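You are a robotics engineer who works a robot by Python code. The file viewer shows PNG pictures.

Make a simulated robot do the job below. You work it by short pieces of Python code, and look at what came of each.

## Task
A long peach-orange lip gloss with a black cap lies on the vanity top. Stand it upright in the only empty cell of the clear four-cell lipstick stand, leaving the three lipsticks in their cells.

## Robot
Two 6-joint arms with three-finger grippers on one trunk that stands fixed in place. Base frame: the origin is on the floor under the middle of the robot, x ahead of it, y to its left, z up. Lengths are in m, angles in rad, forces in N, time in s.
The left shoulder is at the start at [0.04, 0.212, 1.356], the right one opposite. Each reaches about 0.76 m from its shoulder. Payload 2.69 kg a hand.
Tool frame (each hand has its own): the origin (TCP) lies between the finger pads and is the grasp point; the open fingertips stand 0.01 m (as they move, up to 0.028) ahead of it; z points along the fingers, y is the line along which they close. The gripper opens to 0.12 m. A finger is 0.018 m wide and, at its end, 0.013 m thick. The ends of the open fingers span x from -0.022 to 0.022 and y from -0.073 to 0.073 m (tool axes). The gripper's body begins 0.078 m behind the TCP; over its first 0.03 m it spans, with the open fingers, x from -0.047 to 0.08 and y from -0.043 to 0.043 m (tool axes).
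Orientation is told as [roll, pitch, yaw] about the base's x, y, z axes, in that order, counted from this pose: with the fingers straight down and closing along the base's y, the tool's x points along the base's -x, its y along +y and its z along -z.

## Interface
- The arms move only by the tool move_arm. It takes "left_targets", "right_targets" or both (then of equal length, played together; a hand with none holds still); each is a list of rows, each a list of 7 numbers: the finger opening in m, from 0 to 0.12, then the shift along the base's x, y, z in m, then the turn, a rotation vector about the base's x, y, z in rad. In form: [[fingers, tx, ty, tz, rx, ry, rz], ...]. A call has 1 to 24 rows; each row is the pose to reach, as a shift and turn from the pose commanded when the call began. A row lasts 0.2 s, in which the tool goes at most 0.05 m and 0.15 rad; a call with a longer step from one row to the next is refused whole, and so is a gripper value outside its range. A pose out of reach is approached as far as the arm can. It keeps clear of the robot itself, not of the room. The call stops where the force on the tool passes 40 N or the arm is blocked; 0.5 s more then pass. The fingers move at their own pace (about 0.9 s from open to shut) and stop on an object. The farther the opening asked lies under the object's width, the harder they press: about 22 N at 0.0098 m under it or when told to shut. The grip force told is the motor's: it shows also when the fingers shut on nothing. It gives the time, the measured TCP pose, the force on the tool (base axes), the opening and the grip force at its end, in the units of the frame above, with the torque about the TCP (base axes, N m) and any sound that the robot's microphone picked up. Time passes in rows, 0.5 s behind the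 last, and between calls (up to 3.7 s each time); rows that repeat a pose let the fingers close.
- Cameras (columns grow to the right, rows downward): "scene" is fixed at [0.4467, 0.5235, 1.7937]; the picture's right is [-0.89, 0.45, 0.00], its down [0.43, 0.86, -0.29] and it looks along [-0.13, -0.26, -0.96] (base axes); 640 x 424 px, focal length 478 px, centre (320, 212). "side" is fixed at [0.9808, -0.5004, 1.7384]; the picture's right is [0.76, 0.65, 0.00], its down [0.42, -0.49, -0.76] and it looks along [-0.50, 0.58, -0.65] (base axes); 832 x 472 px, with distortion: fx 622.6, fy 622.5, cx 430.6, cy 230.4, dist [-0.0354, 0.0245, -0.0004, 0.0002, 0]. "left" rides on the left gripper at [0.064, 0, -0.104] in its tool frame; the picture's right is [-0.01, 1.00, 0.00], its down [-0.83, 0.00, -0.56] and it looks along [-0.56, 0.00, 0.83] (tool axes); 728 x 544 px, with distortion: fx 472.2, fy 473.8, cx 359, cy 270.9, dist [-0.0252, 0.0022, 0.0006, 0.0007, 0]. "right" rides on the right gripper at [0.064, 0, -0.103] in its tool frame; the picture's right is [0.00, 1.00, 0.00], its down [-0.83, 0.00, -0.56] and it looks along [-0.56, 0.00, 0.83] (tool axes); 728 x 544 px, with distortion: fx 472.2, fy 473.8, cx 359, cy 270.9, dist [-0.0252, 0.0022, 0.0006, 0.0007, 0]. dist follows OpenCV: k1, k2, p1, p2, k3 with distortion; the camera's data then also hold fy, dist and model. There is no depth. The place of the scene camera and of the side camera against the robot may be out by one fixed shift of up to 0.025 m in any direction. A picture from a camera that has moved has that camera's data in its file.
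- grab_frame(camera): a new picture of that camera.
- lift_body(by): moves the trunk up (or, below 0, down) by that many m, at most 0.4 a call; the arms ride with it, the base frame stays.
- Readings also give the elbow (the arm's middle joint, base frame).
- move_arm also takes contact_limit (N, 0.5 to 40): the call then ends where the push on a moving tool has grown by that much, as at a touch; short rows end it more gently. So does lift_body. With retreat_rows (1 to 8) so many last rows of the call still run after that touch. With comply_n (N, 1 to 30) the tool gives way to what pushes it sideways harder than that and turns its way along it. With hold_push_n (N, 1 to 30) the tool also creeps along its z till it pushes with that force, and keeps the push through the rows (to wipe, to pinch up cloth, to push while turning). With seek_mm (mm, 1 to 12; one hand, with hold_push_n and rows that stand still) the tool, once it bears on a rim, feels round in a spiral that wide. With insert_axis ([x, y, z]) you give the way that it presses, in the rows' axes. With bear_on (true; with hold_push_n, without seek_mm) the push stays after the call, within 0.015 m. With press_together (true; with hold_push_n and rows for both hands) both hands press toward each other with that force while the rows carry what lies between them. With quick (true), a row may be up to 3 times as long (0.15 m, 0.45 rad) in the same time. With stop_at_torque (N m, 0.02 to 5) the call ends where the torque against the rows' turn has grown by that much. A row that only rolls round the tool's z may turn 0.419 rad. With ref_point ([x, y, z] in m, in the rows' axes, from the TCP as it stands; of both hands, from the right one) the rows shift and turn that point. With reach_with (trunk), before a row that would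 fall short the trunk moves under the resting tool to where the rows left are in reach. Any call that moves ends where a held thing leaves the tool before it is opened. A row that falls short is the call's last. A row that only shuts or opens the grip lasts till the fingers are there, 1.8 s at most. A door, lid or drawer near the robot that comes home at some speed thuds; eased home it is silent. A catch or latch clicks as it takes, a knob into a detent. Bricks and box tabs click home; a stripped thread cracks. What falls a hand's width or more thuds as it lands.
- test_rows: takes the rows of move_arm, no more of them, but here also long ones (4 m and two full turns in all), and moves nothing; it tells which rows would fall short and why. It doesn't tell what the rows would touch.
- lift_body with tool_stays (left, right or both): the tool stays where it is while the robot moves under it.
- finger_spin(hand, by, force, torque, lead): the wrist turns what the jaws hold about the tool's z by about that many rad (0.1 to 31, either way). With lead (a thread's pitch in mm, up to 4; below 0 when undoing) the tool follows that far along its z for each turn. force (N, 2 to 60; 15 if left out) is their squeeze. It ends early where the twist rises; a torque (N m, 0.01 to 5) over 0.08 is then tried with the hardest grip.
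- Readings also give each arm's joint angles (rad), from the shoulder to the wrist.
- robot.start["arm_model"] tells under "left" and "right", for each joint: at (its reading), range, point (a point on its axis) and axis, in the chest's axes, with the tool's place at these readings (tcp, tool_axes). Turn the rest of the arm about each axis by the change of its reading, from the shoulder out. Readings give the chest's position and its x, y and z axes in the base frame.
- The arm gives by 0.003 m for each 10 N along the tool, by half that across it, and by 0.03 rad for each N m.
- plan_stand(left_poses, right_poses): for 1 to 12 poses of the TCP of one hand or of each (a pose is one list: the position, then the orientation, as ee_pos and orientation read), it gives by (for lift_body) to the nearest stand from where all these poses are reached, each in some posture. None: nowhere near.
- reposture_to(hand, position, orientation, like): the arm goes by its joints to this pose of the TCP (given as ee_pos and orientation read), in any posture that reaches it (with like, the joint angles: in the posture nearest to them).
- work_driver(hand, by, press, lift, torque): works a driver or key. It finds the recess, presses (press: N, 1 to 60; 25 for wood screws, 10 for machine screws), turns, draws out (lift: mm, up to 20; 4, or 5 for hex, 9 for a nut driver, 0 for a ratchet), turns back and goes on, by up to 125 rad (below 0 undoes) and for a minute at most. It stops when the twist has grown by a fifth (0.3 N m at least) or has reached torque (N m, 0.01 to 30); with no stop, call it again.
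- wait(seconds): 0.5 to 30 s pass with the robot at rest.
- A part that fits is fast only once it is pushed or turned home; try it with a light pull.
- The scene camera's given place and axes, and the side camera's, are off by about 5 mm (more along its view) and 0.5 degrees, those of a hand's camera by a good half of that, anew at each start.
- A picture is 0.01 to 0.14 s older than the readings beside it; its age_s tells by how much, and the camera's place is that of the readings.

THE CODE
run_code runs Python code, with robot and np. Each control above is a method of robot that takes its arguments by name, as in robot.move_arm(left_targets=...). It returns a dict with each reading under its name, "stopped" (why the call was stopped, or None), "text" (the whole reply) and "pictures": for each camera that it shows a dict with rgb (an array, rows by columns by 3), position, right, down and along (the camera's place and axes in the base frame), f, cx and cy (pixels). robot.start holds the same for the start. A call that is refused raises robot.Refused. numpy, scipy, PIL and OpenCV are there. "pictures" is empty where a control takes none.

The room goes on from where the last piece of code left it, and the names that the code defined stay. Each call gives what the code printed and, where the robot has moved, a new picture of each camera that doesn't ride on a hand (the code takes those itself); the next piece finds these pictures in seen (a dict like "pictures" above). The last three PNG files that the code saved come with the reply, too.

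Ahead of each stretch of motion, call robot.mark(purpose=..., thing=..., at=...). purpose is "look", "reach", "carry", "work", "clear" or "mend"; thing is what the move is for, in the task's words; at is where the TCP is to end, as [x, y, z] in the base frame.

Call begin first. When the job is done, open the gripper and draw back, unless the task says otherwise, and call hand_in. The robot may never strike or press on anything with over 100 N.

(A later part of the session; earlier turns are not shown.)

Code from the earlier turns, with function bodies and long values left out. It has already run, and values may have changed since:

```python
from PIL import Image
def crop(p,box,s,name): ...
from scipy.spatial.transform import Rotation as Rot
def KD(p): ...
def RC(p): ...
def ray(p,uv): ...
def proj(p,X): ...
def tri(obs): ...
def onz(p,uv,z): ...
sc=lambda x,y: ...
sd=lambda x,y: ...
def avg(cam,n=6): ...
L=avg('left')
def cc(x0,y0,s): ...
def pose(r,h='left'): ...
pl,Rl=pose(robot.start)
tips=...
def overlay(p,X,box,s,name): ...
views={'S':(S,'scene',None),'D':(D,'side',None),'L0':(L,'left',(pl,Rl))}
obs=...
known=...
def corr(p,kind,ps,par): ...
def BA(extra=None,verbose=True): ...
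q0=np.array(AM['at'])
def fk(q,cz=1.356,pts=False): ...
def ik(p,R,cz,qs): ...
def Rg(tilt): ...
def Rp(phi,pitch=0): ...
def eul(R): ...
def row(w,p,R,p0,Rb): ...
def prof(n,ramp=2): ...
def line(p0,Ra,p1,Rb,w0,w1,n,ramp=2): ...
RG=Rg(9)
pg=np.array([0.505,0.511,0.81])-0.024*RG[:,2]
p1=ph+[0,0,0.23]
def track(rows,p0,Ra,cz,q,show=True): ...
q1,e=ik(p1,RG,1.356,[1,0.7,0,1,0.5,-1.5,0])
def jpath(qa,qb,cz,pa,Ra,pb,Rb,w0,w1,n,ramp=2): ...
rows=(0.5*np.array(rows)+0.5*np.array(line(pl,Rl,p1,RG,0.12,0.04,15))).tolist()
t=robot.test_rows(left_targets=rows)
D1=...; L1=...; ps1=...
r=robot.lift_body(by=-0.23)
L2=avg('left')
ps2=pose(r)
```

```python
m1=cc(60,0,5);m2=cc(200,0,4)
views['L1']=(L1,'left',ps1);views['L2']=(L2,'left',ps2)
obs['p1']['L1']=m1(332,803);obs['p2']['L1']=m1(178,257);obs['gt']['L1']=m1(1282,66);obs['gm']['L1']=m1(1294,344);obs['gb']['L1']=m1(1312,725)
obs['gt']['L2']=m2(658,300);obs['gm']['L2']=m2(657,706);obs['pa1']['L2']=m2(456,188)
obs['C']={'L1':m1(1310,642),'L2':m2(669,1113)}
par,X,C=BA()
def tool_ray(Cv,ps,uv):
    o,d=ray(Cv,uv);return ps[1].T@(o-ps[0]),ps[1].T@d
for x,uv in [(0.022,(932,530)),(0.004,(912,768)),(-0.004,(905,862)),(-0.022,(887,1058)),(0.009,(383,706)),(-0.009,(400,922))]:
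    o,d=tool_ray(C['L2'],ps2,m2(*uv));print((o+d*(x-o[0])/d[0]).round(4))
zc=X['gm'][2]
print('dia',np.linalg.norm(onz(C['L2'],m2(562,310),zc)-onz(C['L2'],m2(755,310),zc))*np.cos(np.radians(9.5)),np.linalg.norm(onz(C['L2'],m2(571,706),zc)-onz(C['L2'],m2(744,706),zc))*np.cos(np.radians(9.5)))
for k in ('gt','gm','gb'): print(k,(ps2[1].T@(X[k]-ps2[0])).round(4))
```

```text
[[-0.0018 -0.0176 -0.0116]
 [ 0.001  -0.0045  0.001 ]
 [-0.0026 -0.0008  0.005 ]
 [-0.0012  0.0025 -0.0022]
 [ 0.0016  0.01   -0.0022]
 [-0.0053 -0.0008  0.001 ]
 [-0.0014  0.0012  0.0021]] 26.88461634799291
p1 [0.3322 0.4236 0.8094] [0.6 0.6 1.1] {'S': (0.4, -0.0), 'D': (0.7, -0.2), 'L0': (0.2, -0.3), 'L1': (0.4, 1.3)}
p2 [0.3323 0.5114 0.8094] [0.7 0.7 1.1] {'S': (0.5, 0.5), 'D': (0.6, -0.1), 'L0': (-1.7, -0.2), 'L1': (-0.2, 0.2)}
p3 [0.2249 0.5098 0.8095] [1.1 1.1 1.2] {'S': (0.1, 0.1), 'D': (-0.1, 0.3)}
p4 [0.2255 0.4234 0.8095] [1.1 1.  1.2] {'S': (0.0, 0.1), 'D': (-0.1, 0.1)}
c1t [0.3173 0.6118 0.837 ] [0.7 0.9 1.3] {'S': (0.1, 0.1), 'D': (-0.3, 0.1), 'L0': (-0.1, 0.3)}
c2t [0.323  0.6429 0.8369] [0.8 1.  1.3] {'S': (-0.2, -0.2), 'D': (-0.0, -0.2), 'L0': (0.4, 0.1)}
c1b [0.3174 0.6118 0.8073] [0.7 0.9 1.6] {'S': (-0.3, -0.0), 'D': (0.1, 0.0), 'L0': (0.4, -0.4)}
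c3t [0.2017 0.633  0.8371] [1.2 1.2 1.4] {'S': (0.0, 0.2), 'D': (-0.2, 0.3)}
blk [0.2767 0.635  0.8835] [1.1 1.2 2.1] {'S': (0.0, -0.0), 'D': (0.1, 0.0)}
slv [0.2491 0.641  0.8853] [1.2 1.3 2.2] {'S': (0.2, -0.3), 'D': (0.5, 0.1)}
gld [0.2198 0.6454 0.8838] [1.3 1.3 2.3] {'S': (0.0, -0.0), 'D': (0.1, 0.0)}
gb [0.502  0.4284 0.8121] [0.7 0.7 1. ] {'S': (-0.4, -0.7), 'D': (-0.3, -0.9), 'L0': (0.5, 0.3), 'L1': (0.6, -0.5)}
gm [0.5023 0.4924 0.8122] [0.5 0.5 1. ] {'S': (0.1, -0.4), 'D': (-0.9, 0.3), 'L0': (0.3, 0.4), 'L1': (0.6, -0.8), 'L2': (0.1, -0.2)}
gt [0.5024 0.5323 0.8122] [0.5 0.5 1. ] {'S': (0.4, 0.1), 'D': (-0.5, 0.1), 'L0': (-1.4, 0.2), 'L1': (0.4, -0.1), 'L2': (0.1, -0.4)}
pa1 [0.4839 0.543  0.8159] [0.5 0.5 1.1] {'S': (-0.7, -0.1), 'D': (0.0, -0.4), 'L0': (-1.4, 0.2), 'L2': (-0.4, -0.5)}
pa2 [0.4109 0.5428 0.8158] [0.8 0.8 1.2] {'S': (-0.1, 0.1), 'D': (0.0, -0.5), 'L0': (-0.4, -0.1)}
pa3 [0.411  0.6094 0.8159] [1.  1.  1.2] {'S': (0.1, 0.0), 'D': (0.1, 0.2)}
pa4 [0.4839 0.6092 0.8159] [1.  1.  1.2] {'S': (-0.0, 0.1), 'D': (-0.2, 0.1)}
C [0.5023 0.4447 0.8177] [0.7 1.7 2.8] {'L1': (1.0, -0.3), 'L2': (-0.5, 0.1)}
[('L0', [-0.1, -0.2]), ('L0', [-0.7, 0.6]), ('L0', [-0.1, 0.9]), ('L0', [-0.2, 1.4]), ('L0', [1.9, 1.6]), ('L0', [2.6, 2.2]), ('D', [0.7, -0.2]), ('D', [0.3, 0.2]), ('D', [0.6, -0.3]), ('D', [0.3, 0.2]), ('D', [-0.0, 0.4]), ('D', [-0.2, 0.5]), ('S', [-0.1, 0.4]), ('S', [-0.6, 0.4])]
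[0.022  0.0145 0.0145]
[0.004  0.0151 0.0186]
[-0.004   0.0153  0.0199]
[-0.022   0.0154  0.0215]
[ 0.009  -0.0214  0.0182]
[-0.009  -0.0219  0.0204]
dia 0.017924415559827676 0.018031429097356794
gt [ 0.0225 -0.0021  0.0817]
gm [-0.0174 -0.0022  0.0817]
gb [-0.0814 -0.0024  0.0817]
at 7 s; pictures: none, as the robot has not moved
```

```python
for n,(p,ps) in {'L0':(L,(pl,Rl)),'L1':(L1,ps1),'L2':(L2,ps2)}.items():
    print(n,(ps[1].T@(p['position']-ps[0])).round(4),(RC(p)@ps[1]).round(4).tolist())
g=robot.grab_frame(camera='left');print(g.keys(),g['pictures']['left']['position'],L2['position'])
Rct=RC(L)@Rl; tct=Rl.T@(L['position']-pl)
def campose(p):
    R=Rot.from_matrix(RC(p).T@Rct).as_matrix();return np.array(p['position'])-R@tct,R
for p in (L1,L2):
    q=campose(p);print(q[0].round(4),eul(q[1]).round(4))
```

```text
L0 [ 0.0683 -0.0001 -0.1035] [[-0.0043, 1.0, 0.0001], [-0.8318, -0.0036, -0.5551], [-0.5551, -0.0025, 0.8318]]
L1 [ 0.0633 -0.003  -0.1053] [[-0.0065, 1.0, 0.0006], [-0.8304, -0.005, -0.5572], [-0.5572, -0.0042, 0.8303]]
L2 [ 0.0645 -0.0028 -0.1042] [[-0.0045, 1.0, 0.0017], [-0.8299, -0.0026, -0.5581], [-0.5581, -0.0039, 0.8299]]
dict_keys(['stopped', 'text', 'taken', 'pictures']) [0.4725 0.5741 0.9957] [0.4725 0.5741 0.9957]
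[0.4878 0.505  1.1227] [ 0.1554 -0.0032 -1.5745]
[0.4886 0.5055 0.8936] [ 0.1564 -0.0025 -1.5726]
at 7 s; pictures: none, as the robot has not moved
```

```python
tct=np.array([0.064,0,-0.104]);Rct=Rot.from_matrix([RC(L)@Rl,RC(L1)@ps1[1],RC(L2)@ps2[1]]).mean().as_matrix()
for n,p in (('L0',L),('L1',L1),('L2',L2)): views[n]=(p,'left',campose(p))
cp0=campose(L);cp2=campose(L2)
XLn=np.array(tips)@cp0[1].T+cp0[0]
for i,j in enumerate([0,1,2,3,4,5,0,1,2,3]): known[i]=(known[i][0],XLn[j],known[i][2])
par,X,C=BA()
for x,uv in [(0.022,(932,530)),(0.004,(912,768)),(-0.004,(905,862)),(-0.022,(887,1058)),(0.009,(383,706)),(-0.009,(400,922))]:
    o,d=tool_ray(C['L2'],cp2,m2(*uv));print((o+d*(x-o[0])/d[0]).round(4))
for k in ('gt','gm','gb'): print(k,(cp2[1].T@(X[k]-cp2[0])).round(4))
print(cp2[0],ps2[0])
cp1=campose(L1)
def tipsw(w,z): return np.array([(x,y,z) for x,y in [(.022,w/2),(-.022,w/2),(.022,w/2+.013),(-.022,w/2+.013),(.009,-w/2),(-.009,-w/2),(-.009,-w/2-.013)]])
q=dict(C['D']);q['rgb']=D1['rgb']
overlay(q,tipsw(0.0386,0.019)@cp1[1].T+cp1[0],(545,60,615,140),12,'a.png');
```

```text
[[-0.0046 -0.0174 -0.0034]
 [ 0.0009 -0.0052 -0.0017]
 [ 0.0004 -0.0032  0.0068]
 [-0.0014  0.0031  0.0013]
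 [-0.0023  0.0009  0.0005]
 [-0.0006 -0.0014  0.0014]
 [-0.0024 -0.0029 -0.0012]] 23.43508510086744
p1 [0.3307 0.4247 0.8047] [0.6 0.6 1.1] {'S': (0.2, -0.2), 'D': (0.5, 0.2), 'L0': (0.8, -0.1), 'L1': (0.1, 1.1)}
p2 [0.3307 0.5134 0.8047] [0.7 0.7 1.2] {'S': (0.4, 0.4), 'D': (0.5, 0.0), 'L0': (-1.5, 0.2), 'L1': (-0.6, 0.0)}
p3 [0.2223 0.5118 0.8048] [1.1 1.1 1.2] {'S': (-0.0, 0.2), 'D': (-0.2, 0.1)}
p4 [0.2231 0.4247 0.8047] [1.1 1.  1.2] {'S': (-0.0, 0.1), 'D': (-0.2, 0.0)}
c1t [0.315  0.6153 0.8319] [0.7 0.9 1.3] {'S': (0.1, 0.2), 'D': (-0.3, 0.2), 'L0': (-0.3, 0.3)}
c2t [0.3206 0.6469 0.8318] [0.8 1.  1.4] {'S': (-0.1, -0.2), 'D': (0.1, -0.2), 'L0': (0.1, 0.1)}
c1b [0.3151 0.6153 0.8019] [0.7 0.9 1.7] {'S': (-0.2, -0.0), 'D': (0.1, 0.0), 'L0': (0.4, -0.4)}
c3t [0.1983 0.6363 0.8319] [1.2 1.2 1.4] {'S': (-0.1, 0.1), 'D': (-0.2, 0.0)}
blk [0.2737 0.6384 0.8786] [1.2 1.2 2.2] {'S': (0.0, -0.1), 'D': (0.1, 0.0)}
slv [0.2457 0.6445 0.88  ] [1.3 1.3 2.3] {'S': (0.2, -0.3), 'D': (0.6, 0.1)}
gld [0.2161 0.649  0.8782] [1.3 1.3 2.3] {'S': (0.0, -0.0), 'D': (0.1, 0.0)}
gb [0.5022 0.4301 0.8089] [0.7 0.7 1. ] {'S': (-0.5, -0.7), 'D': (-0.3, -0.4), 'L0': (1.1, 0.4), 'L1': (0.2, -0.4)}
gm [0.5026 0.4949 0.809 ] [0.5 0.5 1. ] {'S': (-0.1, -0.3), 'D': (-0.7, 0.7), 'L0': (0.9, 0.7), 'L1': (0.5, -1.0), 'L2': (-0.2, 0.1)}
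gt [0.5026 0.5354 0.8089] [0.5 0.5 1. ] {'S': (0.3, 0.3), 'D': (-0.2, 0.4), 'L0': (-0.7, 0.5), 'L1': (0.3, -0.8), 'L2': (-0.2, 0.3)}
pa1 [0.4838 0.5463 0.8121] [0.5 0.5 1.1] {'S': (-0.7, 0.2), 'D': (0.3, -0.1), 'L0': (-0.7, 0.3), 'L2': (-0.7, -0.1)}
pa2 [0.4098 0.5453 0.812 ] [0.8 0.8 1.2] {'S': (-0.1, -0.1), 'D': (0.1, -0.4), 'L0': (-0.1, 0.1)}
pa3 [0.4098 0.6128 0.8122] [1.  1.  1.2] {'S': (0.2, -0.1), 'D': (0.2, 0.2)}
pa4 [0.4832 0.6129 0.8122] [1.  1.  1.2] {'S': (0.1, 0.1), 'D': (-0.1, 0.3)}
C [0.5028 0.4469 0.8153] [0.7 1.8 2.8] {'L1': (1.1, -0.3), 'L2': (-0.5, 0.2)}
[('L0', [0.5, -1.2]), ('L0', [-0.4, -0.7]), ('L0', [0.0, -0.6]), ('L0', [-0.3, -0.3]), ('L0', [3.3, -0.6]), ('L0', [3.9, -0.2]), ('D', [-0.1, -0.9]), ('D', [-0.6, -0.4]), ('D', [-0.3, -0.8]), ('D', [-0.6, -0.3]), ('D', [0.5, -0.1]), ('D', [0.4, -0.1]), ('S', [0.1, 0.5]), ('S', [-0.3, 0.4])]
[0.022  0.0191 0.0275]
[0.004  0.0191 0.0276]
[-0.004   0.0192  0.0279]
[-0.022   0.019   0.0279]
[ 0.009  -0.0202  0.0279]
[-0.009  -0.0202  0.0278]
gt [0.0255 0.0005 0.0852]
gm [-0.0151  0.0005  0.0852]
gb [-0.0799  0.0002  0.0853]
[0.48872226 0.51002657 0.89301878] [0.4916 0.5097 0.8932]
at 7 s; pictures: a.png
```

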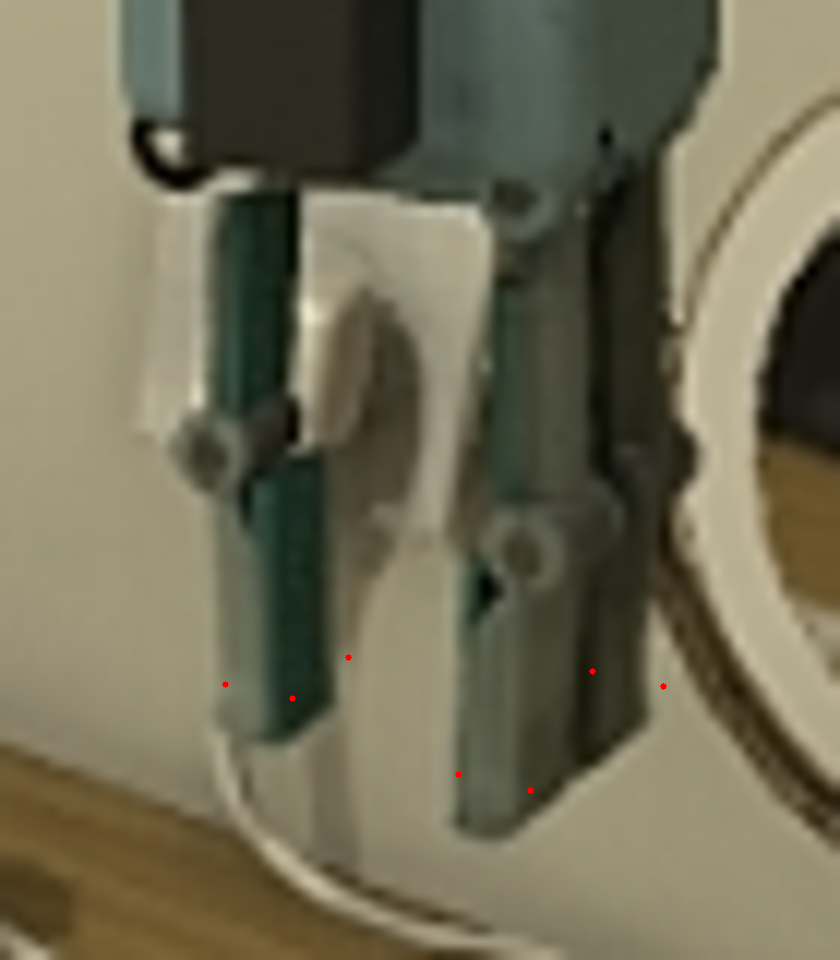

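```python
Rt=cp2[1]
dv=Rt@np.array([0.006,0.001,0.0852-0.028-0.004])
rows=line(np.zeros(3),Rt,dv,Rt,0.04,0.028,5,2)
t=robot.test_rows(left_targets=rows+[[0.028]+list(map(float,dv+0.01*Rt[:,2]))+[0,0,0]]);print(t['text'])
if 'every row' in t['text']:
    robot.mark(purpose='reach',thing='peach-orange lip gloss',at=list(map(float,ps2[0]+dv+0.0085*Rt[:,2])))
    r=robot.move_arm(left_targets=rows);print(r['text'])
    L3=avg('left');ps3=pose(r);cp3=campose(L3)
    for k in ('gt','gm','gb'): print(k,(cp3[1].T@(X[k]-cp3[0])).round(4))
    print(cp3[0],cp2[0]+dv)
    crop(L3,(240,100,490,450),4,'a.png')
```

```text
every row is in reach
clock: 8.3
left_ee_pos: [0.4996, 0.5162, 0.8397]
left_orientation: [0.155, 0.004, -1.574]
left_ft_force: [-0.6, -0.5, -0.4]
left_torque: [0.02, -0.01, -0.01]
left_gripper_width: 0.0277
left_grip_force: 0.0
left_joint angles: [1.11, 0.635, 0.0, 0.546, 0.349, -1.597, -2.107]
left_elbow: [0.2651, 0.388, 1.0474]
right_ee_pos: [0.4546, -0.2124, 0.6817]
right_orientation: [0.001, 0.0, 0.0]
right_ft_force: [1.0, -1.0, -0.4]
right_torque: [0.03, -0.03, 0.0]
right_gripper_width: 0.1199
right_grip_force: 0.0
right_joint angles: [0.538, -0.002, 0.0, 1.199, -0.002, -1.737, 0.0]
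right_elbow: [0.2152, -0.2124, 0.8897]
left joints allow a turn about the tool's z of: [0.873, -5.061]
trunk travel left (down, up): [-0.253, 0.244]
chest position: [0.0003, 0.0002, 1.1266]
chest axes: [[1.0, 0.0, -0.0003], [0.0, 1.0, -0.0002], [0.0003, 0.0002, 1.0]]
gt [ 0.0182 -0.0007  0.0314]
gm [-0.0223 -0.0006  0.0313]
gb [-0.0871 -0.0008  0.0312]
[0.49836158 0.51713391 0.83998686] [0.49803808 0.51598832 0.84062686]
at 8 s; pictures: scene, side, a.png
```

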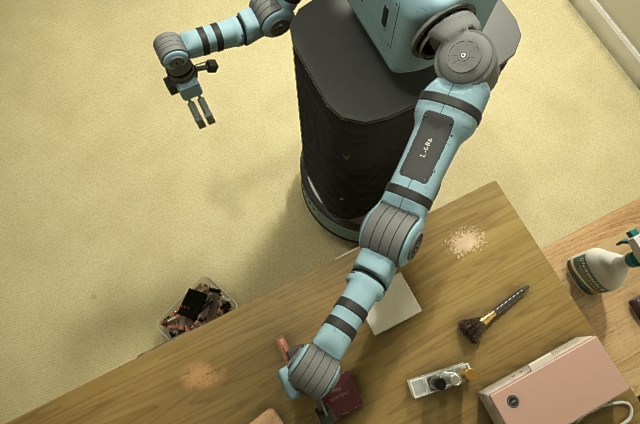

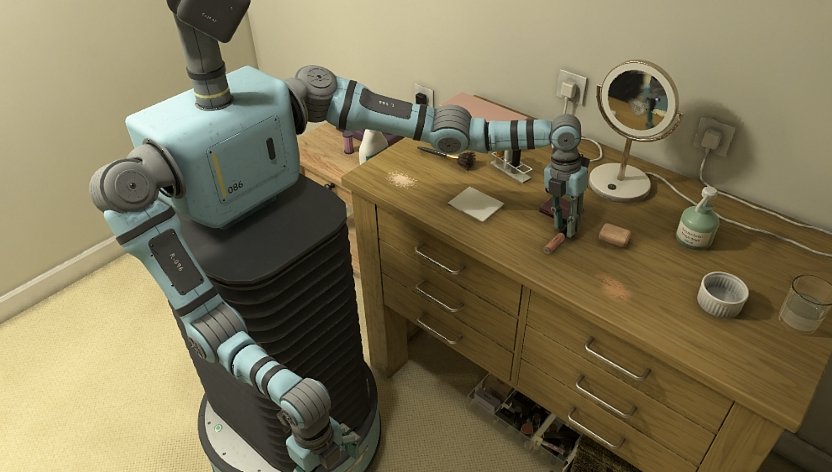

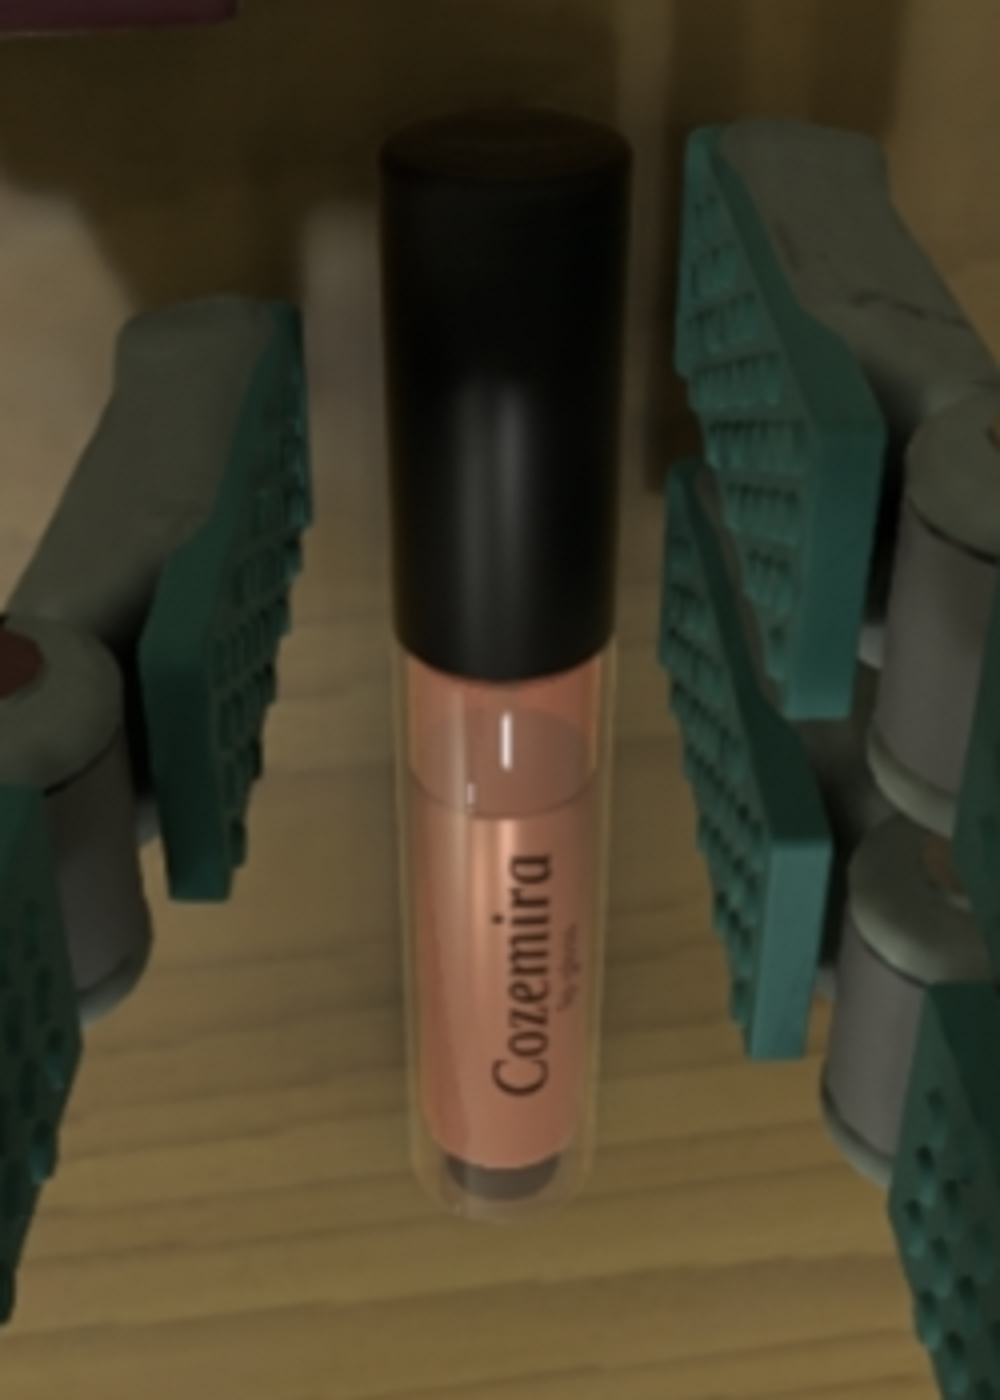

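```python
m3=cc(240,100,4)
def CL(p): return corr(p,'left',campose(p),par)
C3=CL(L3)
for z in (0.030,0.032,0.034):
    out=[]
    for uv in [(506,155),(504,622),(503,1150),(380,157),(633,157)]:
        o,d=tool_ray(C3,cp3,m3(*uv));out.append(o+d*(z-o[2])/d[2])
    print(z,np.round(out[:3],4).tolist(),np.linalg.norm(out[3]-out[4]).round(4))
for x,uv in [(0.022,(690,131)),(0.004,(674,365)),(-0.004,(668,462)),(-0.022,(657,660)),(0.009,(300,305)),(-0.009,(313,522))]:
    o,d=tool_ray(C3,cp3,m3(*uv));print((o+d*(x-o[0])/d[0]).round(4))
```

```text
0.03 [[0.0195, 0.0006, 0.03], [-0.0198, 0.0006, 0.03], [-0.0828, 0.0008, 0.03]] 0.0181
0.032 [[0.0188, 0.0007, 0.032], [-0.021, 0.0007, 0.032], [-0.085, 0.0008, 0.032]] 0.0183
0.034 [[0.0181, 0.0007, 0.034], [-0.0223, 0.0007, 0.034], [-0.0872, 0.0008, 0.034]] 0.0186
[0.022  0.0134 0.0273]
[0.004  0.0133 0.0282]
[-0.004   0.0132  0.028 ]
[-0.022   0.0132  0.0276]
[ 0.009  -0.0145  0.028 ]
[-0.009  -0.0145  0.0277]
at 8 s; pictures: none, as the robot has not moved
```

```python
def brief(r):
    print({k:r[k] for k in r if k.startswith('left') or k in('stopped','clock','chest position')})
    print([l for l in r['text'].split('\n') if not l.startswith(('left_','right_','chest','trunk','clock'))])
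Rt=cp3[1]
dv=Rt@np.array([0,0.0013,0.0088])
rows=line(np.zeros(3),Rt,dv,Rt,0.028,0.028,3,0)
r=robot.move_arm(left_targets=rows,contact_limit=3);brief(r)
if r['stopped'] is None and r['left_ft_force'][2]<3:
    r=robot.move_arm(left_targets=[[0.008,0,0,0,0,0,0]]);brief(r)
L4=avg('left');ps4=pose(r);cp4=campose(L4);print(cp4[0])
crop(L4,(240,100,490,450),4,'a.png')
```

```text
{'stopped': None, 'clock': 9.5, 'left_ee_pos': [0.5029, 0.5161, 0.8321], 'left_orientation': [0.155, 0.004, -1.574], 'left_ft_force': [0.5, 0.6, 0.4], 'left_torque': [0.01, -0.01, 0.0], 'left_gripper_width': 0.0277, 'left_grip_force': 0.2, 'left_joint angles': [1.136, 0.625, 0.0, 0.466, 0.33, -1.539, -2.124], 'left_elbow': [0.267, 0.3838, 1.0484], "left joints allow a turn about the tool's z of": [0.873, -5.061], 'chest position': [0.0001, 0.0001, 1.1266]}
["left joints allow a turn about the tool's z of: [0.873, -5.061]"]
{'stopped': None, 'clock': 10.5, 'left_ee_pos': [0.5034, 0.5162, 0.832], 'left_orientation': [0.155, 0.004, -1.574], 'left_ft_force': [0.8, 0.1, -0.2], 'left_mean force': [-0.07, 0.1, 0.3], 'left_torque': [-0.02, 0.04, 0.04], 'left_gripper_width': 0.0192, 'left_grip_force': 21.6, 'left_joint angles': [1.141, 0.623, 0.0, 0.456, 0.328, -1.534, -2.126], 'left_elbow': [0.2671, 0.3841, 1.0536], "left joints allow a turn about the tool's z of": [0.873, -5.061], 'chest position': [0.0003, 0.0002, 1.1266]}
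["left joints allow a turn about the tool's z of: [0.873, -5.061]"]
[0.50147515 0.51802391 0.83142541]
at 11 s; pictures: scene, side, a.png
```

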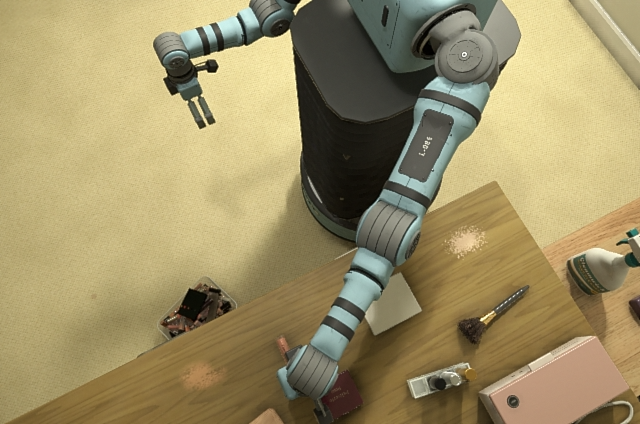

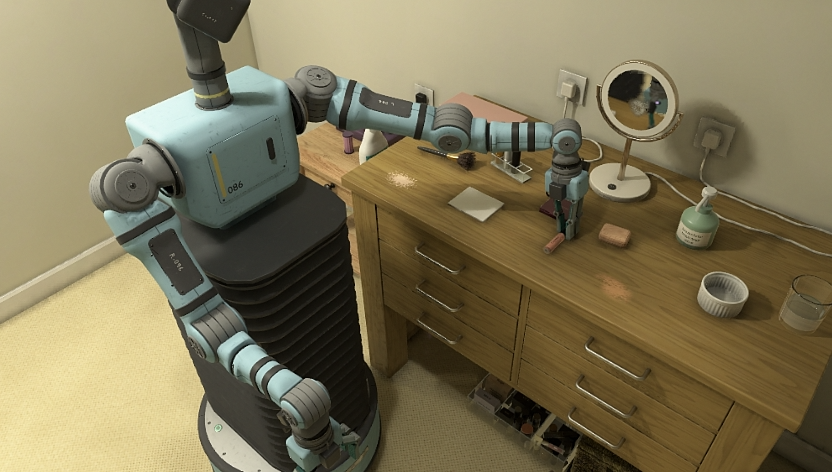

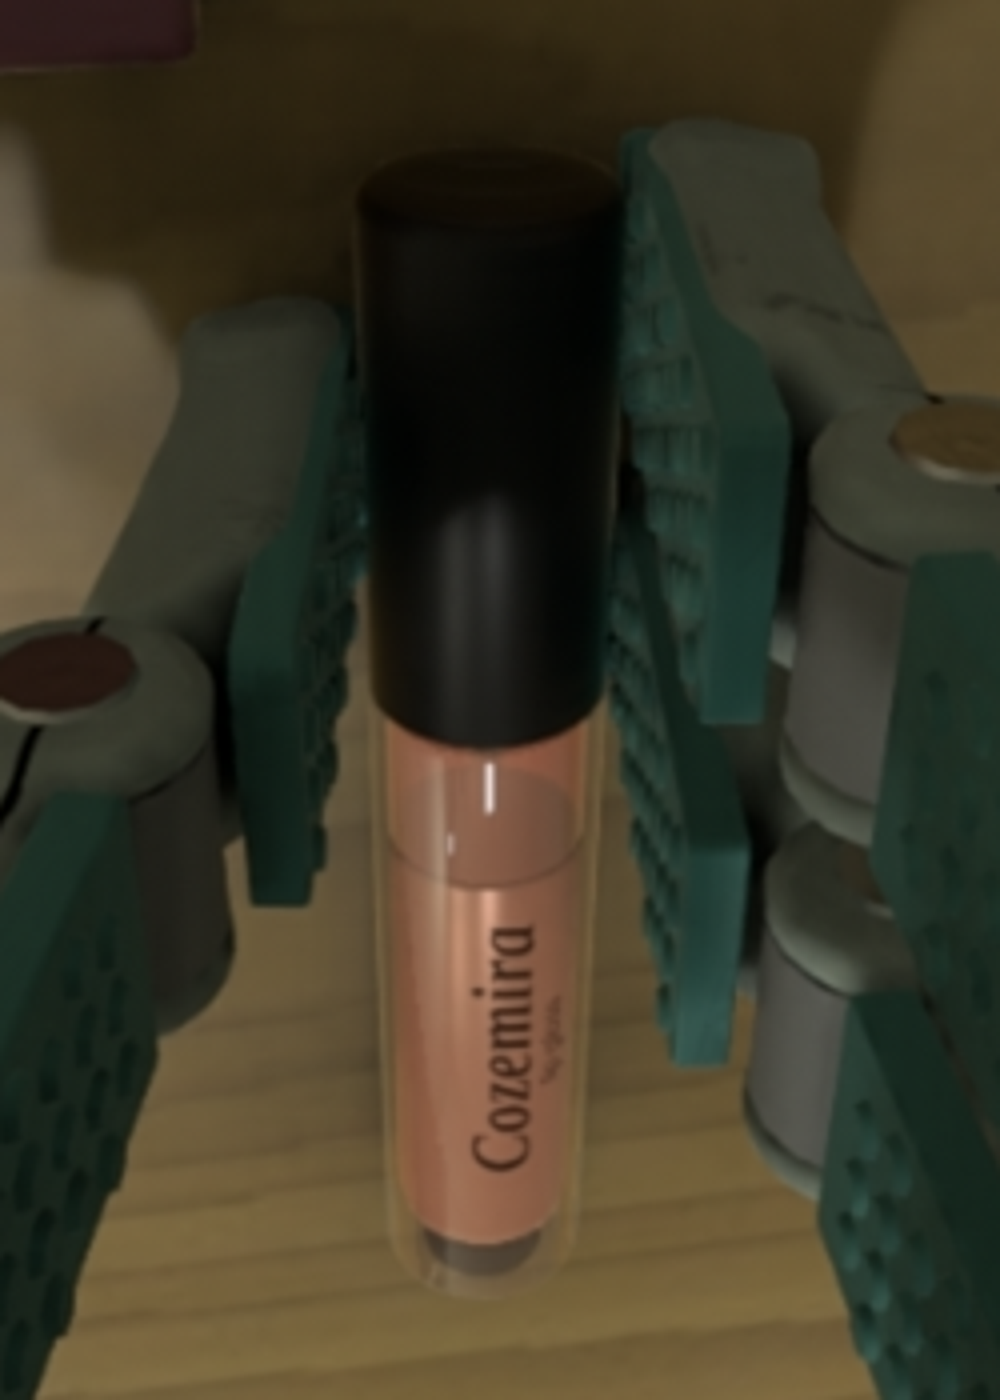

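```python
C4=CL(L4)
for z in (0.022,0.024,0.026):
    out=[]
    for uv in [(489,195),(487,680),(483,1228),(356,197),(622,197)]:
        o,d=tool_ray(C4,cp4,m3(*uv));out.append(o+d*(z-o[2])/d[2])
    print(z,np.round(out[:3],4).tolist(),np.linalg.norm(out[3]-out[4]).round(4))
gbT=np.array([-0.086,0,0.024])
u=X['c3t']-X['c1t'];u[2]=0;print(np.linalg.norm(u),np.linalg.norm(X['c2t']-X['c1t']));u/=np.linalg.norm(u)
cell=(X['c1t']+X['c2t'])/2+0.016*u;print('cell',cell)
RP=Rp(30)
pH=np.r_[cell[:2],0.866]-RP@gbT+[0.003,0,0]
pa,Ra=ps4
rv=Rot.from_matrix(RP@Ra.T).as_rotvec()
n=20
sm=lambda t:(lambda t:t*t*(3-2*t))(np.clip(t,0,1))
srot=np.r_[0,0,prof(16,2),1,1]; sxy=np.r_[0,0,prof(18,4)]
rows=[]
for i in range(n):
    t=(i+1)/n
    p=pa+(pH-pa)*sxy[i]
    p[2]=pa[2]+(pH[2]+0.012-pa[2])*np.r_[prof(10,2),np.ones(10)][i]-0.012*sm((t-0.65)/0.35)
    R=Rot.from_rotvec(rv*srot[i]).as_matrix()@Ra
    rows.append(row(0.008,p,R,pa,Ra));print('bottom',(p+R@gbT).round(3))
track(rows,pa,Ra,1.1266,r['left_joint angles'])
print(robot.test_rows(left_targets=rows)['text'])
```

```text
0.022 [[0.0194, -0.0006, 0.022], [-0.0201, -0.0008, 0.022], [-0.0851, -0.0013, 0.022]] 0.0181
0.024 [[0.0187, -0.0006, 0.024], [-0.0215, -0.0008, 0.024], [-0.0875, -0.0013, 0.024]] 0.0184
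0.026 [[0.018, -0.0006, 0.026], [-0.0228, -0.0008, 0.026], [-0.0899, -0.0013, 0.026]] 0.0186
0.11856867013135192 0.03204566748616361
cell [0.30202512 0.6339439  0.83181634]
bottom [0.507 0.43  0.813]
bottom [0.507 0.43  0.824]
bottom [0.505 0.433 0.838]
bottom [0.501 0.438 0.848]
bottom [0.495 0.446 0.856]
bottom [0.485 0.457 0.864]
bottom [0.472 0.47  0.873]
bottom [0.459 0.484 0.882]
bottom [0.445 0.499 0.887]
bottom [0.431 0.514 0.887]
bottom [0.416 0.53  0.882]
bottom [0.401 0.546 0.879]
bottom [0.385 0.562 0.876]
bottom [0.369 0.579 0.874]
bottom [0.352 0.595 0.872]
bottom [0.336 0.611 0.871]
bottom [0.322 0.623 0.87 ]
bottom [0.313 0.63  0.868]
bottom [0.308 0.633 0.867]
bottom [0.305 0.634 0.866]
[0.503 0.516 0.837] [ 1.14  0.63  0.    0.48  0.33 -1.56 -2.12] 0.0 el [0.268 0.384 1.053] wr [0.469 0.515 1.055]
[0.503 0.516 0.848] [ 1.14  0.63  0.    0.52  0.33 -1.6  -2.11] 0.0 el [0.268 0.385 1.054] wr [0.469 0.515 1.066]
[0.501 0.518 0.865] [ 1.12  0.63  0.    0.63  0.3  -1.68 -2.07] 0.0 el [0.266 0.385 1.049] wr [0.47  0.509 1.083]
[0.495 0.52  0.882] [ 1.09  0.62  0.    0.76  0.24 -1.76 -2.03] 0.0 el [0.265 0.383 1.042] wr [0.47  0.495 1.099]
[0.487 0.525 0.898] [ 1.07  0.6   0.    0.88  0.12 -1.85 -1.99] 0.0 el [0.266 0.377 1.035] wr [0.472 0.475 1.112]
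[0.477 0.53  0.914] [ 1.05  0.58  0.    0.98 -0.   -1.92 -1.98] 0.0 el [0.267 0.373 1.028] wr [0.471 0.458 1.123]
[0.463 0.537 0.931] [ 1.03  0.56  0.    1.07 -0.13 -1.98 -1.99] 0.0 el [0.267 0.369 1.022] wr [0.469 0.443 1.13 ]
[0.45  0.544 0.948] [ 1.02  0.54  0.    1.11 -0.28 -2.01 -2.02] 0.0039 el [0.27  0.363 1.02 ] wr [0.47  0.431 1.134]
[0.437 0.551 0.958] [ 1.    0.52  0.    1.14 -0.43 -2.01 -2.04] 0.0078 el [0.27  0.358 1.014] wr [0.472 0.42  1.128]
[0.424 0.558 0.964] [ 0.96  0.51  0.    1.19 -0.56 -2.01 -2.05] 0.0079 el [0.266 0.354 1.002] wr [0.47  0.41  1.117]
[0.41  0.565 0.964] [ 0.89  0.5   0.    1.24 -0.66 -2.01 -2.06] 0.0046 el [0.258 0.353 0.987] wr [0.465 0.402 1.099]
[0.397 0.572 0.964] [ 0.83  0.5   0.    1.29 -0.76 -2.01 -2.05] 0.0 el [0.25  0.352 0.974] wr [0.46  0.396 1.082]
[0.384 0.579 0.964] [ 0.78  0.49  0.    1.29 -0.87 -1.98 -2.03] 0.0 el [0.242 0.351 0.962] wr [0.457 0.394 1.06 ]
[0.37  0.585 0.963] [ 0.73  0.49  0.    1.28 -0.96 -1.95 -2.  ] 0.0 el [0.233 0.35  0.952] wr [0.454 0.395 1.036]
[0.357 0.592 0.962] [ 0.68  0.49  0.    1.25 -1.05 -1.92 -1.94] 0.0 el [0.225 0.351 0.944] wr [0.451 0.399 1.011]
[0.344 0.599 0.959] [ 0.64  0.5   0.    1.2  -1.14 -1.89 -1.87] 0.0 el [0.216 0.352 0.936] wr [0.446 0.406 0.984]
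[0.333 0.605 0.957] [ 0.61  0.51  0.    1.16 -1.19 -1.88 -1.82] 0.0 el [0.21  0.354 0.932] wr [0.441 0.413 0.965]
[0.325 0.609 0.954] [ 0.58  0.52  0.    1.15 -1.2  -1.88 -1.79] 0.0 el [0.204 0.357 0.929] wr [0.435 0.418 0.954]
[0.32  0.612 0.953] [ 0.56  0.53  0.    1.17 -1.18 -1.88 -1.79] 0.0 el [0.198 0.361 0.928] wr [0.43  0.421 0.953]
[0.317 0.613 0.952] [ 0.55  0.54  0.    1.18 -1.17 -1.89 -1.79] 0.0 el [0.196 0.363 0.927] wr [0.427 0.422 0.952]
left hand would fall short: row 8, 9, 10, 11, 12 (row 8: joint 5 at its end (1 is at the shoulder); short by 0.008 m and 0.035 rad; another posture of the arm reaches the last pose; with reach_with the robot looks for a place from which the rows are in reach)
at 11 s; pictures: scene, side
```

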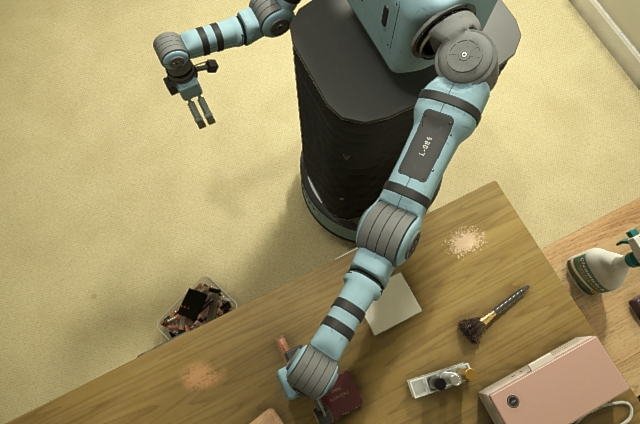

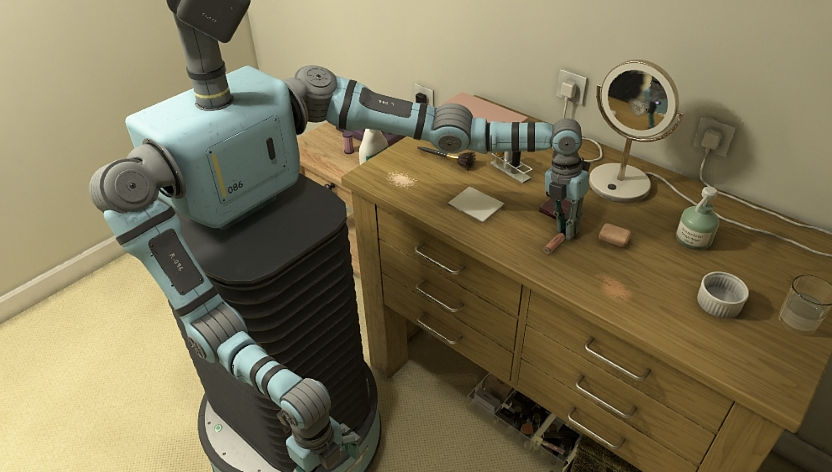

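```python
from scipy.interpolate import PchipInterpolator
zf=PchipInterpolator([0,1,3,6,10,14,17,20],[0,0.007,0.034,0.066,0.098,0.117,0.121,pH[2]-pa[2]])
rows=[];bot=[]
for i in range(n):
    p=pa+(pH-pa)*sxy[i];p[1]+=0.02*np.sin(np.pi*sxy[i]);p[2]=pa[2]+zf(i+1)
    R=Rot.from_rotvec(rv*srot[i]).as_matrix()@Ra
    rows.append(row(0.008,p,R,pa,Ra));bot.append(p+R@gbT)
print(np.round(bot,3))
Q=np.array(track(rows,pa,Ra,1.1266,r['left_joint angles'],False));print(Q[:,5].round(2),Q[:,3].round(2))
t=robot.test_rows(left_targets=rows);print(t['text'])
if 'every row' in t['text'] and np.array(bot)[2:,2].min()>0.835:
    robot.mark(purpose='carry',thing='peach-orange lip gloss',at=[float(pH[0]),float(pH[1]),0.891])
    r=robot.move_arm(left_targets=rows);brief(r)
    L5=avg('left');ps5=pose(r);cp5=campose(L5);S5=avg('scene');D5=avg('side');print(cp5[0],cp5[1].round(3),ps5[1].round(3))
    Image.fromarray(L5['rgb']).save('a.png')
    crop(L5,(220,290,460,510),5,'b.png')
    crop(D5,(470,110,590,200),10,'c.png')
```

```text
[[0.507 0.43  0.815]
 [0.507 0.43  0.828]
 [0.505 0.434 0.839]
 [0.501 0.44  0.844]
 [0.495 0.451 0.846]
 [0.485 0.466 0.847]
 [0.472 0.483 0.849]
 [0.459 0.5   0.85 ]
 [0.445 0.517 0.851]
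 [0.431 0.533 0.853]
 [0.416 0.55  0.854]
 [0.401 0.565 0.856]
 [0.385 0.58  0.858]
 [0.369 0.594 0.86 ]
 [0.352 0.607 0.862]
 [0.336 0.62  0.864]
 [0.322 0.628 0.866]
 [0.313 0.632 0.867]
 [0.308 0.633 0.867]
 [0.305 0.634 0.866]]
[-1.56 -1.61 -1.68 -1.74 -1.81 -1.86 -1.9  -1.93 -1.94 -1.94 -1.94 -1.93 -1.91 -1.9  -1.88 -1.87 -1.87 -1.87 -1.88 -1.89] [0.49 0.53 0.62 0.73 0.85 0.93 1.01 1.07 1.12 1.16 1.19 1.2  1.21 1.21 1.19 1.15 1.13 1.14 1.17 1.18]
every row is in reach
{'stopped': None, 'clock': 14.8, 'left_ee_pos': [0.3166, 0.6139, 0.9502], 'left_orientation': [0.557, 1.565, -0.492], 'left_ft_force': [0.1, 0.2, -0.7], 'left_torque': [-0.02, -0.02, -0.01], 'left_gripper_width': 0.0192, 'left_grip_force': 22.5, 'left_joint angles': [0.552, 0.541, 0.0, 1.185, -1.171, -1.89, -1.789], 'left_elbow': [0.1959, 0.3623, 0.9262], "left joints allow a turn about the tool's z of": [1.222, -4.712], 'chest position': [0.0002, 0.0002, 1.1266]}
["left joints allow a turn about the tool's z of: [1.222, -4.712]"]
[0.31409105 0.61484438 0.95253348] [[-0.007  0.866 -0.5  ]
 [ 0.002  0.5    0.866]
 [ 1.     0.005 -0.005]] [[-0.005  0.867 -0.498]
 [ 0.003  0.498  0.867]
 [ 1.     0.003 -0.005]]
at 15 s; pictures: scene, side, a.png, b.png, c.png
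```

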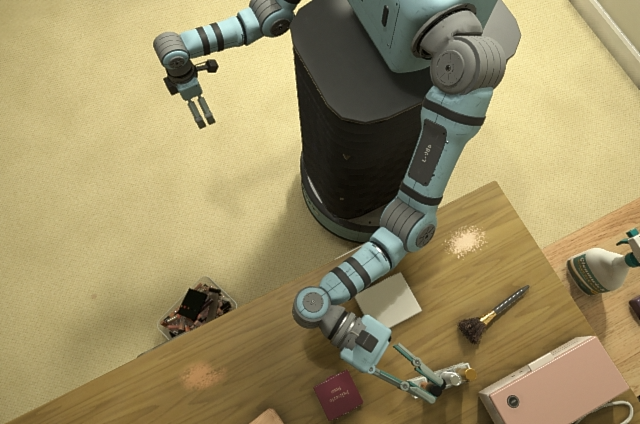

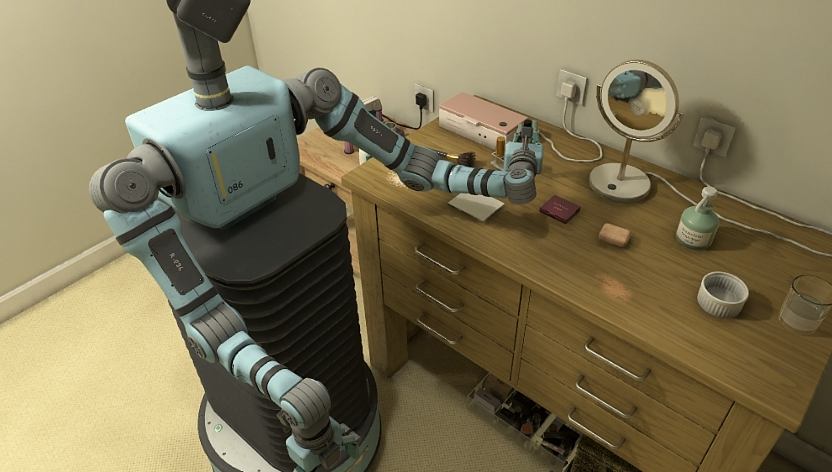

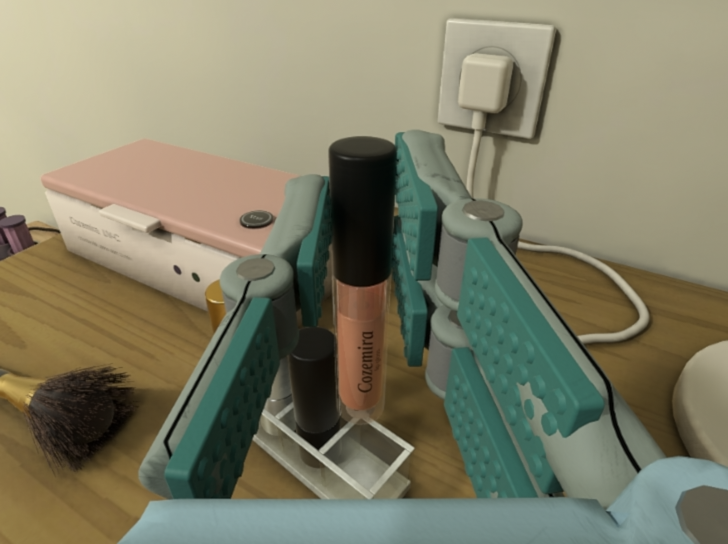

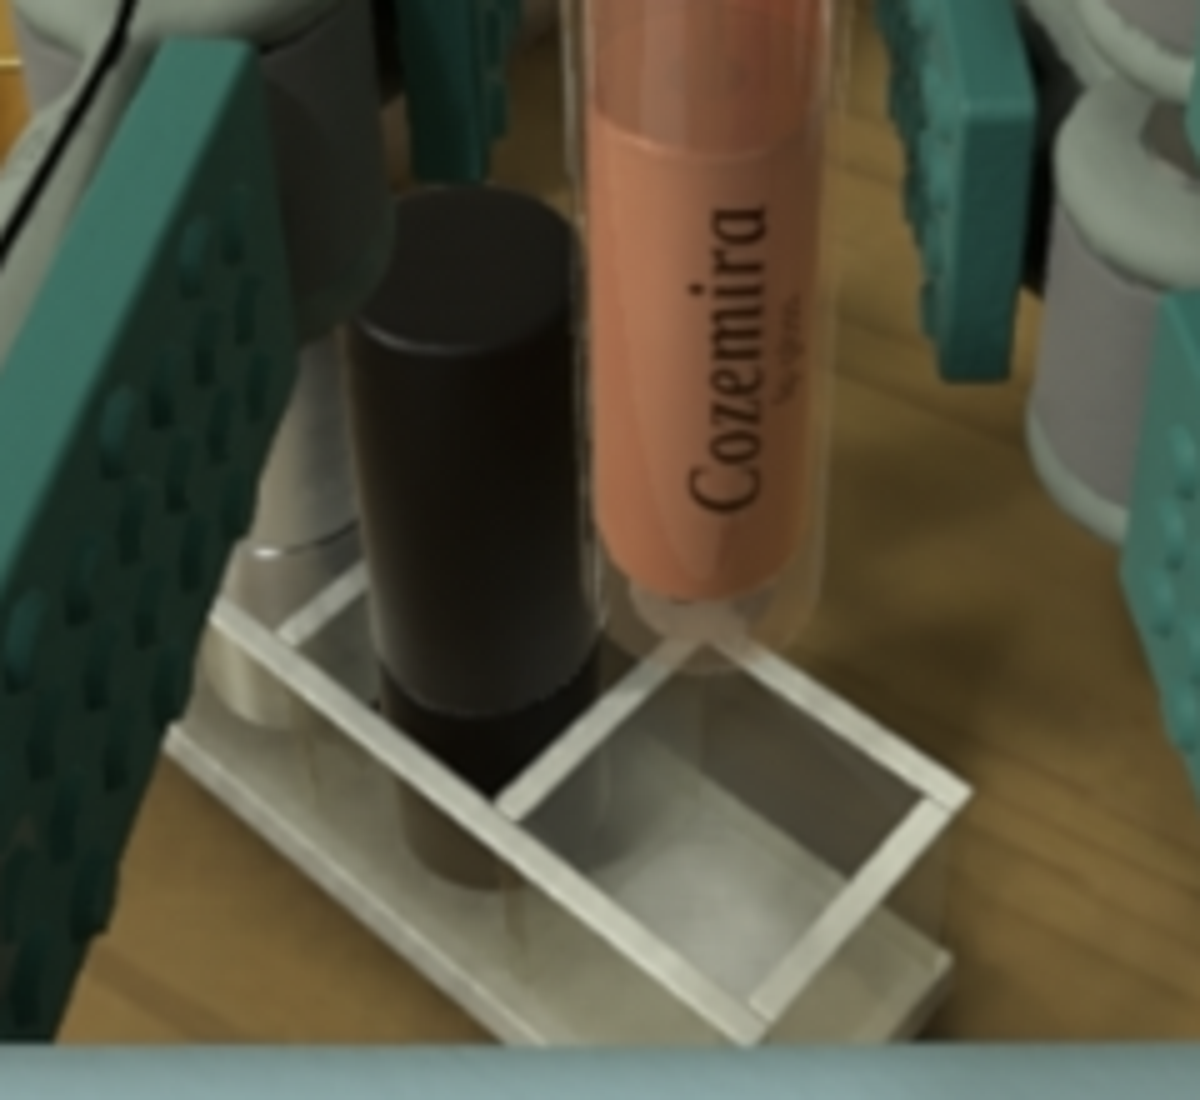

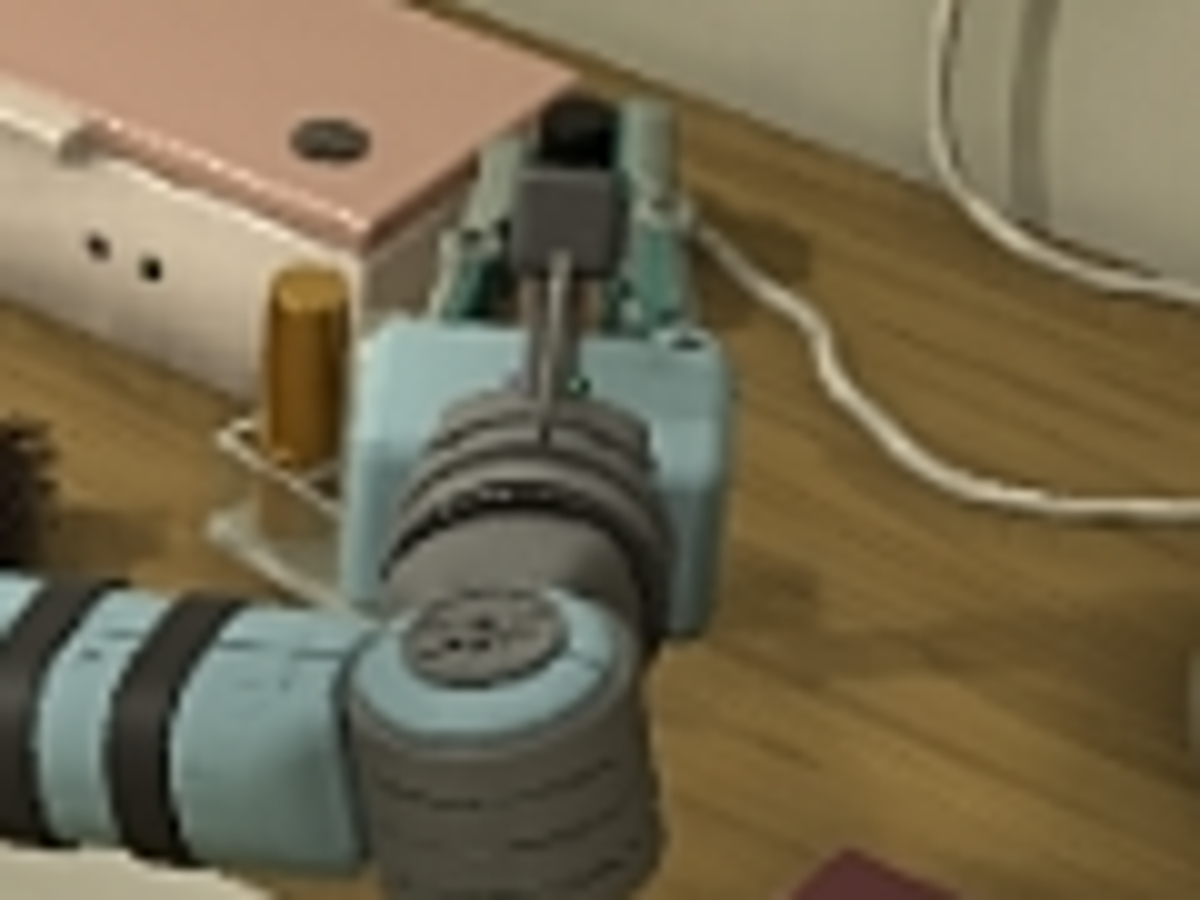

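```python
m5=cc(220,290,5)
C5=CL(L5)
inner=[(517,821),(747,1001),(927,795),(704,646)]
print('pred',[(proj(C5,X[k])+.5-[220,290])*5 for k in('c1t','c2t','blk')])
views['L5']=(L5,'left',cp5)
obs['c1t']['L5']=m5(750,1052);obs['c2t']['L5']=m5(973,792);obs['blk']['L5']=m5(462,270)
par,X,C=BA(verbose=False);print(par.reshape(-1,3).round(4),{k:X[k].round(4) for k in('c1t','c2t','c1b','blk','gt','gb')})
C5=C['L5']
print('pred',[(proj(C5,X[k])+.5-[220,290])*5 for k in('c1t','c2t','blk')])
for z in (0.830,0.832,0.834):
    I=np.array([onz(C5,m5(*uv),z) for uv in inner]);print(z,I.mean(0).round(4),np.linalg.norm(I-np.roll(I,1,0),axis=1).round(4),(cp5[1].T@(I.mean(0)-cp5[0])).round(4))
for z in (0.022,0.023,0.024):
    o,d=tool_ray(C5,cp5,m5(708,583));g=o+d*(z-o[2])/d[2];print(g.round(4),(cp5[0]+cp5[1]@g).round(4))
```

```text
pred [array([ 727.6075418 , 1092.20658475]), array([955.93938336, 823.30176478]), array([434.24719113, 309.8931107 ])]
[[-0.0047 -0.0187 -0.0042]
 [ 0.0024 -0.0033  0.0003]
 [ 0.0007 -0.002   0.0054]
 [-0.0029  0.0014 -0.0008]
 [ 0.0012  0.0008 -0.001 ]
 [ 0.0001 -0.002  -0.0002]
 [-0.0056 -0.0035  0.0004]] {'c1t': array([0.3154, 0.6167, 0.8332]), 'c2t': array([0.3211, 0.6481, 0.8331]), 'c1b': array([0.3154, 0.6166, 0.8028]), 'blk': array([0.2749, 0.6398, 0.8815]), 'gt': array([0.5026, 0.536 , 0.8102]), 'gb': array([0.5024, 0.4305, 0.8101])}
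pred [array([ 747.40070638, 1054.93070679]), array([971.33272904, 792.73077886]), array([459.34077589, 272.0589201 ])]
0.83 [0.3016 0.6376 0.83  ] [0.0256 0.0267 0.026  0.0261] [-0.1224 -0.0001  0.0266]
0.832 [0.3022 0.6363 0.832 ] [0.0253 0.0264 0.0257 0.0258] [-0.1204 -0.0001  0.0252]
0.834 [0.3029 0.6351 0.834 ] [0.025  0.0261 0.0254 0.0256] [-0.1184 -0.0001  0.0238]
[-0.0862 -0.0014  0.022 ] [0.3025 0.633  0.8662]
[-0.0874 -0.0014  0.023 ] [0.302  0.6339 0.865 ]
[-0.0886 -0.0014  0.024 ] [0.3015 0.6347 0.8638]
at 15 s; pictures: none, as the robot has not moved
```

```python
dv=np.array([0.0005,0.0017,-0.028])
t=robot.test_rows(left_targets=[[0.008,0,0.002,-0.03,0,0,0],[0.008,0,0.002,-0.068,0,0,0]]);print(t['text'])
if 'every row' in t['text']:
    r=robot.move_arm(left_targets=line(np.zeros(3),Rt,dv,Rt,0.008,0.008,4,1));brief(r)
    L6=avg('left');ps6=pose(r);cp6=campose(L6);print(cp6[0])
    crop(L6,(220,270,460,490),5,'b.png')
```

```text
every row is in reach
{'stopped': None, 'clock': 15.9, 'left_ee_pos': [0.3169, 0.6133, 0.9254], 'left_orientation': [0.557, 1.565, -0.492], 'left_ft_force': [0.4, 0.4, -0.3], 'left_torque': [0.01, 0.0, -0.02], 'left_gripper_width': 0.0192, 'left_grip_force': 22.2, 'left_joint angles': [0.545, 0.515, 0.0, 1.087, -1.161, -1.861, -1.684], 'left_elbow': [0.1965, 0.3557, 0.9228], "left joints allow a turn about the tool's z of": [1.222, -4.538], 'chest position': [0.0003, 0.0002, 1.1266]}
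["left joints allow a turn about the tool's z of: [1.222, -4.538]"]
[0.3152135  0.61459519 0.92498638]
at 16 s; pictures: scene, side, b.png
```

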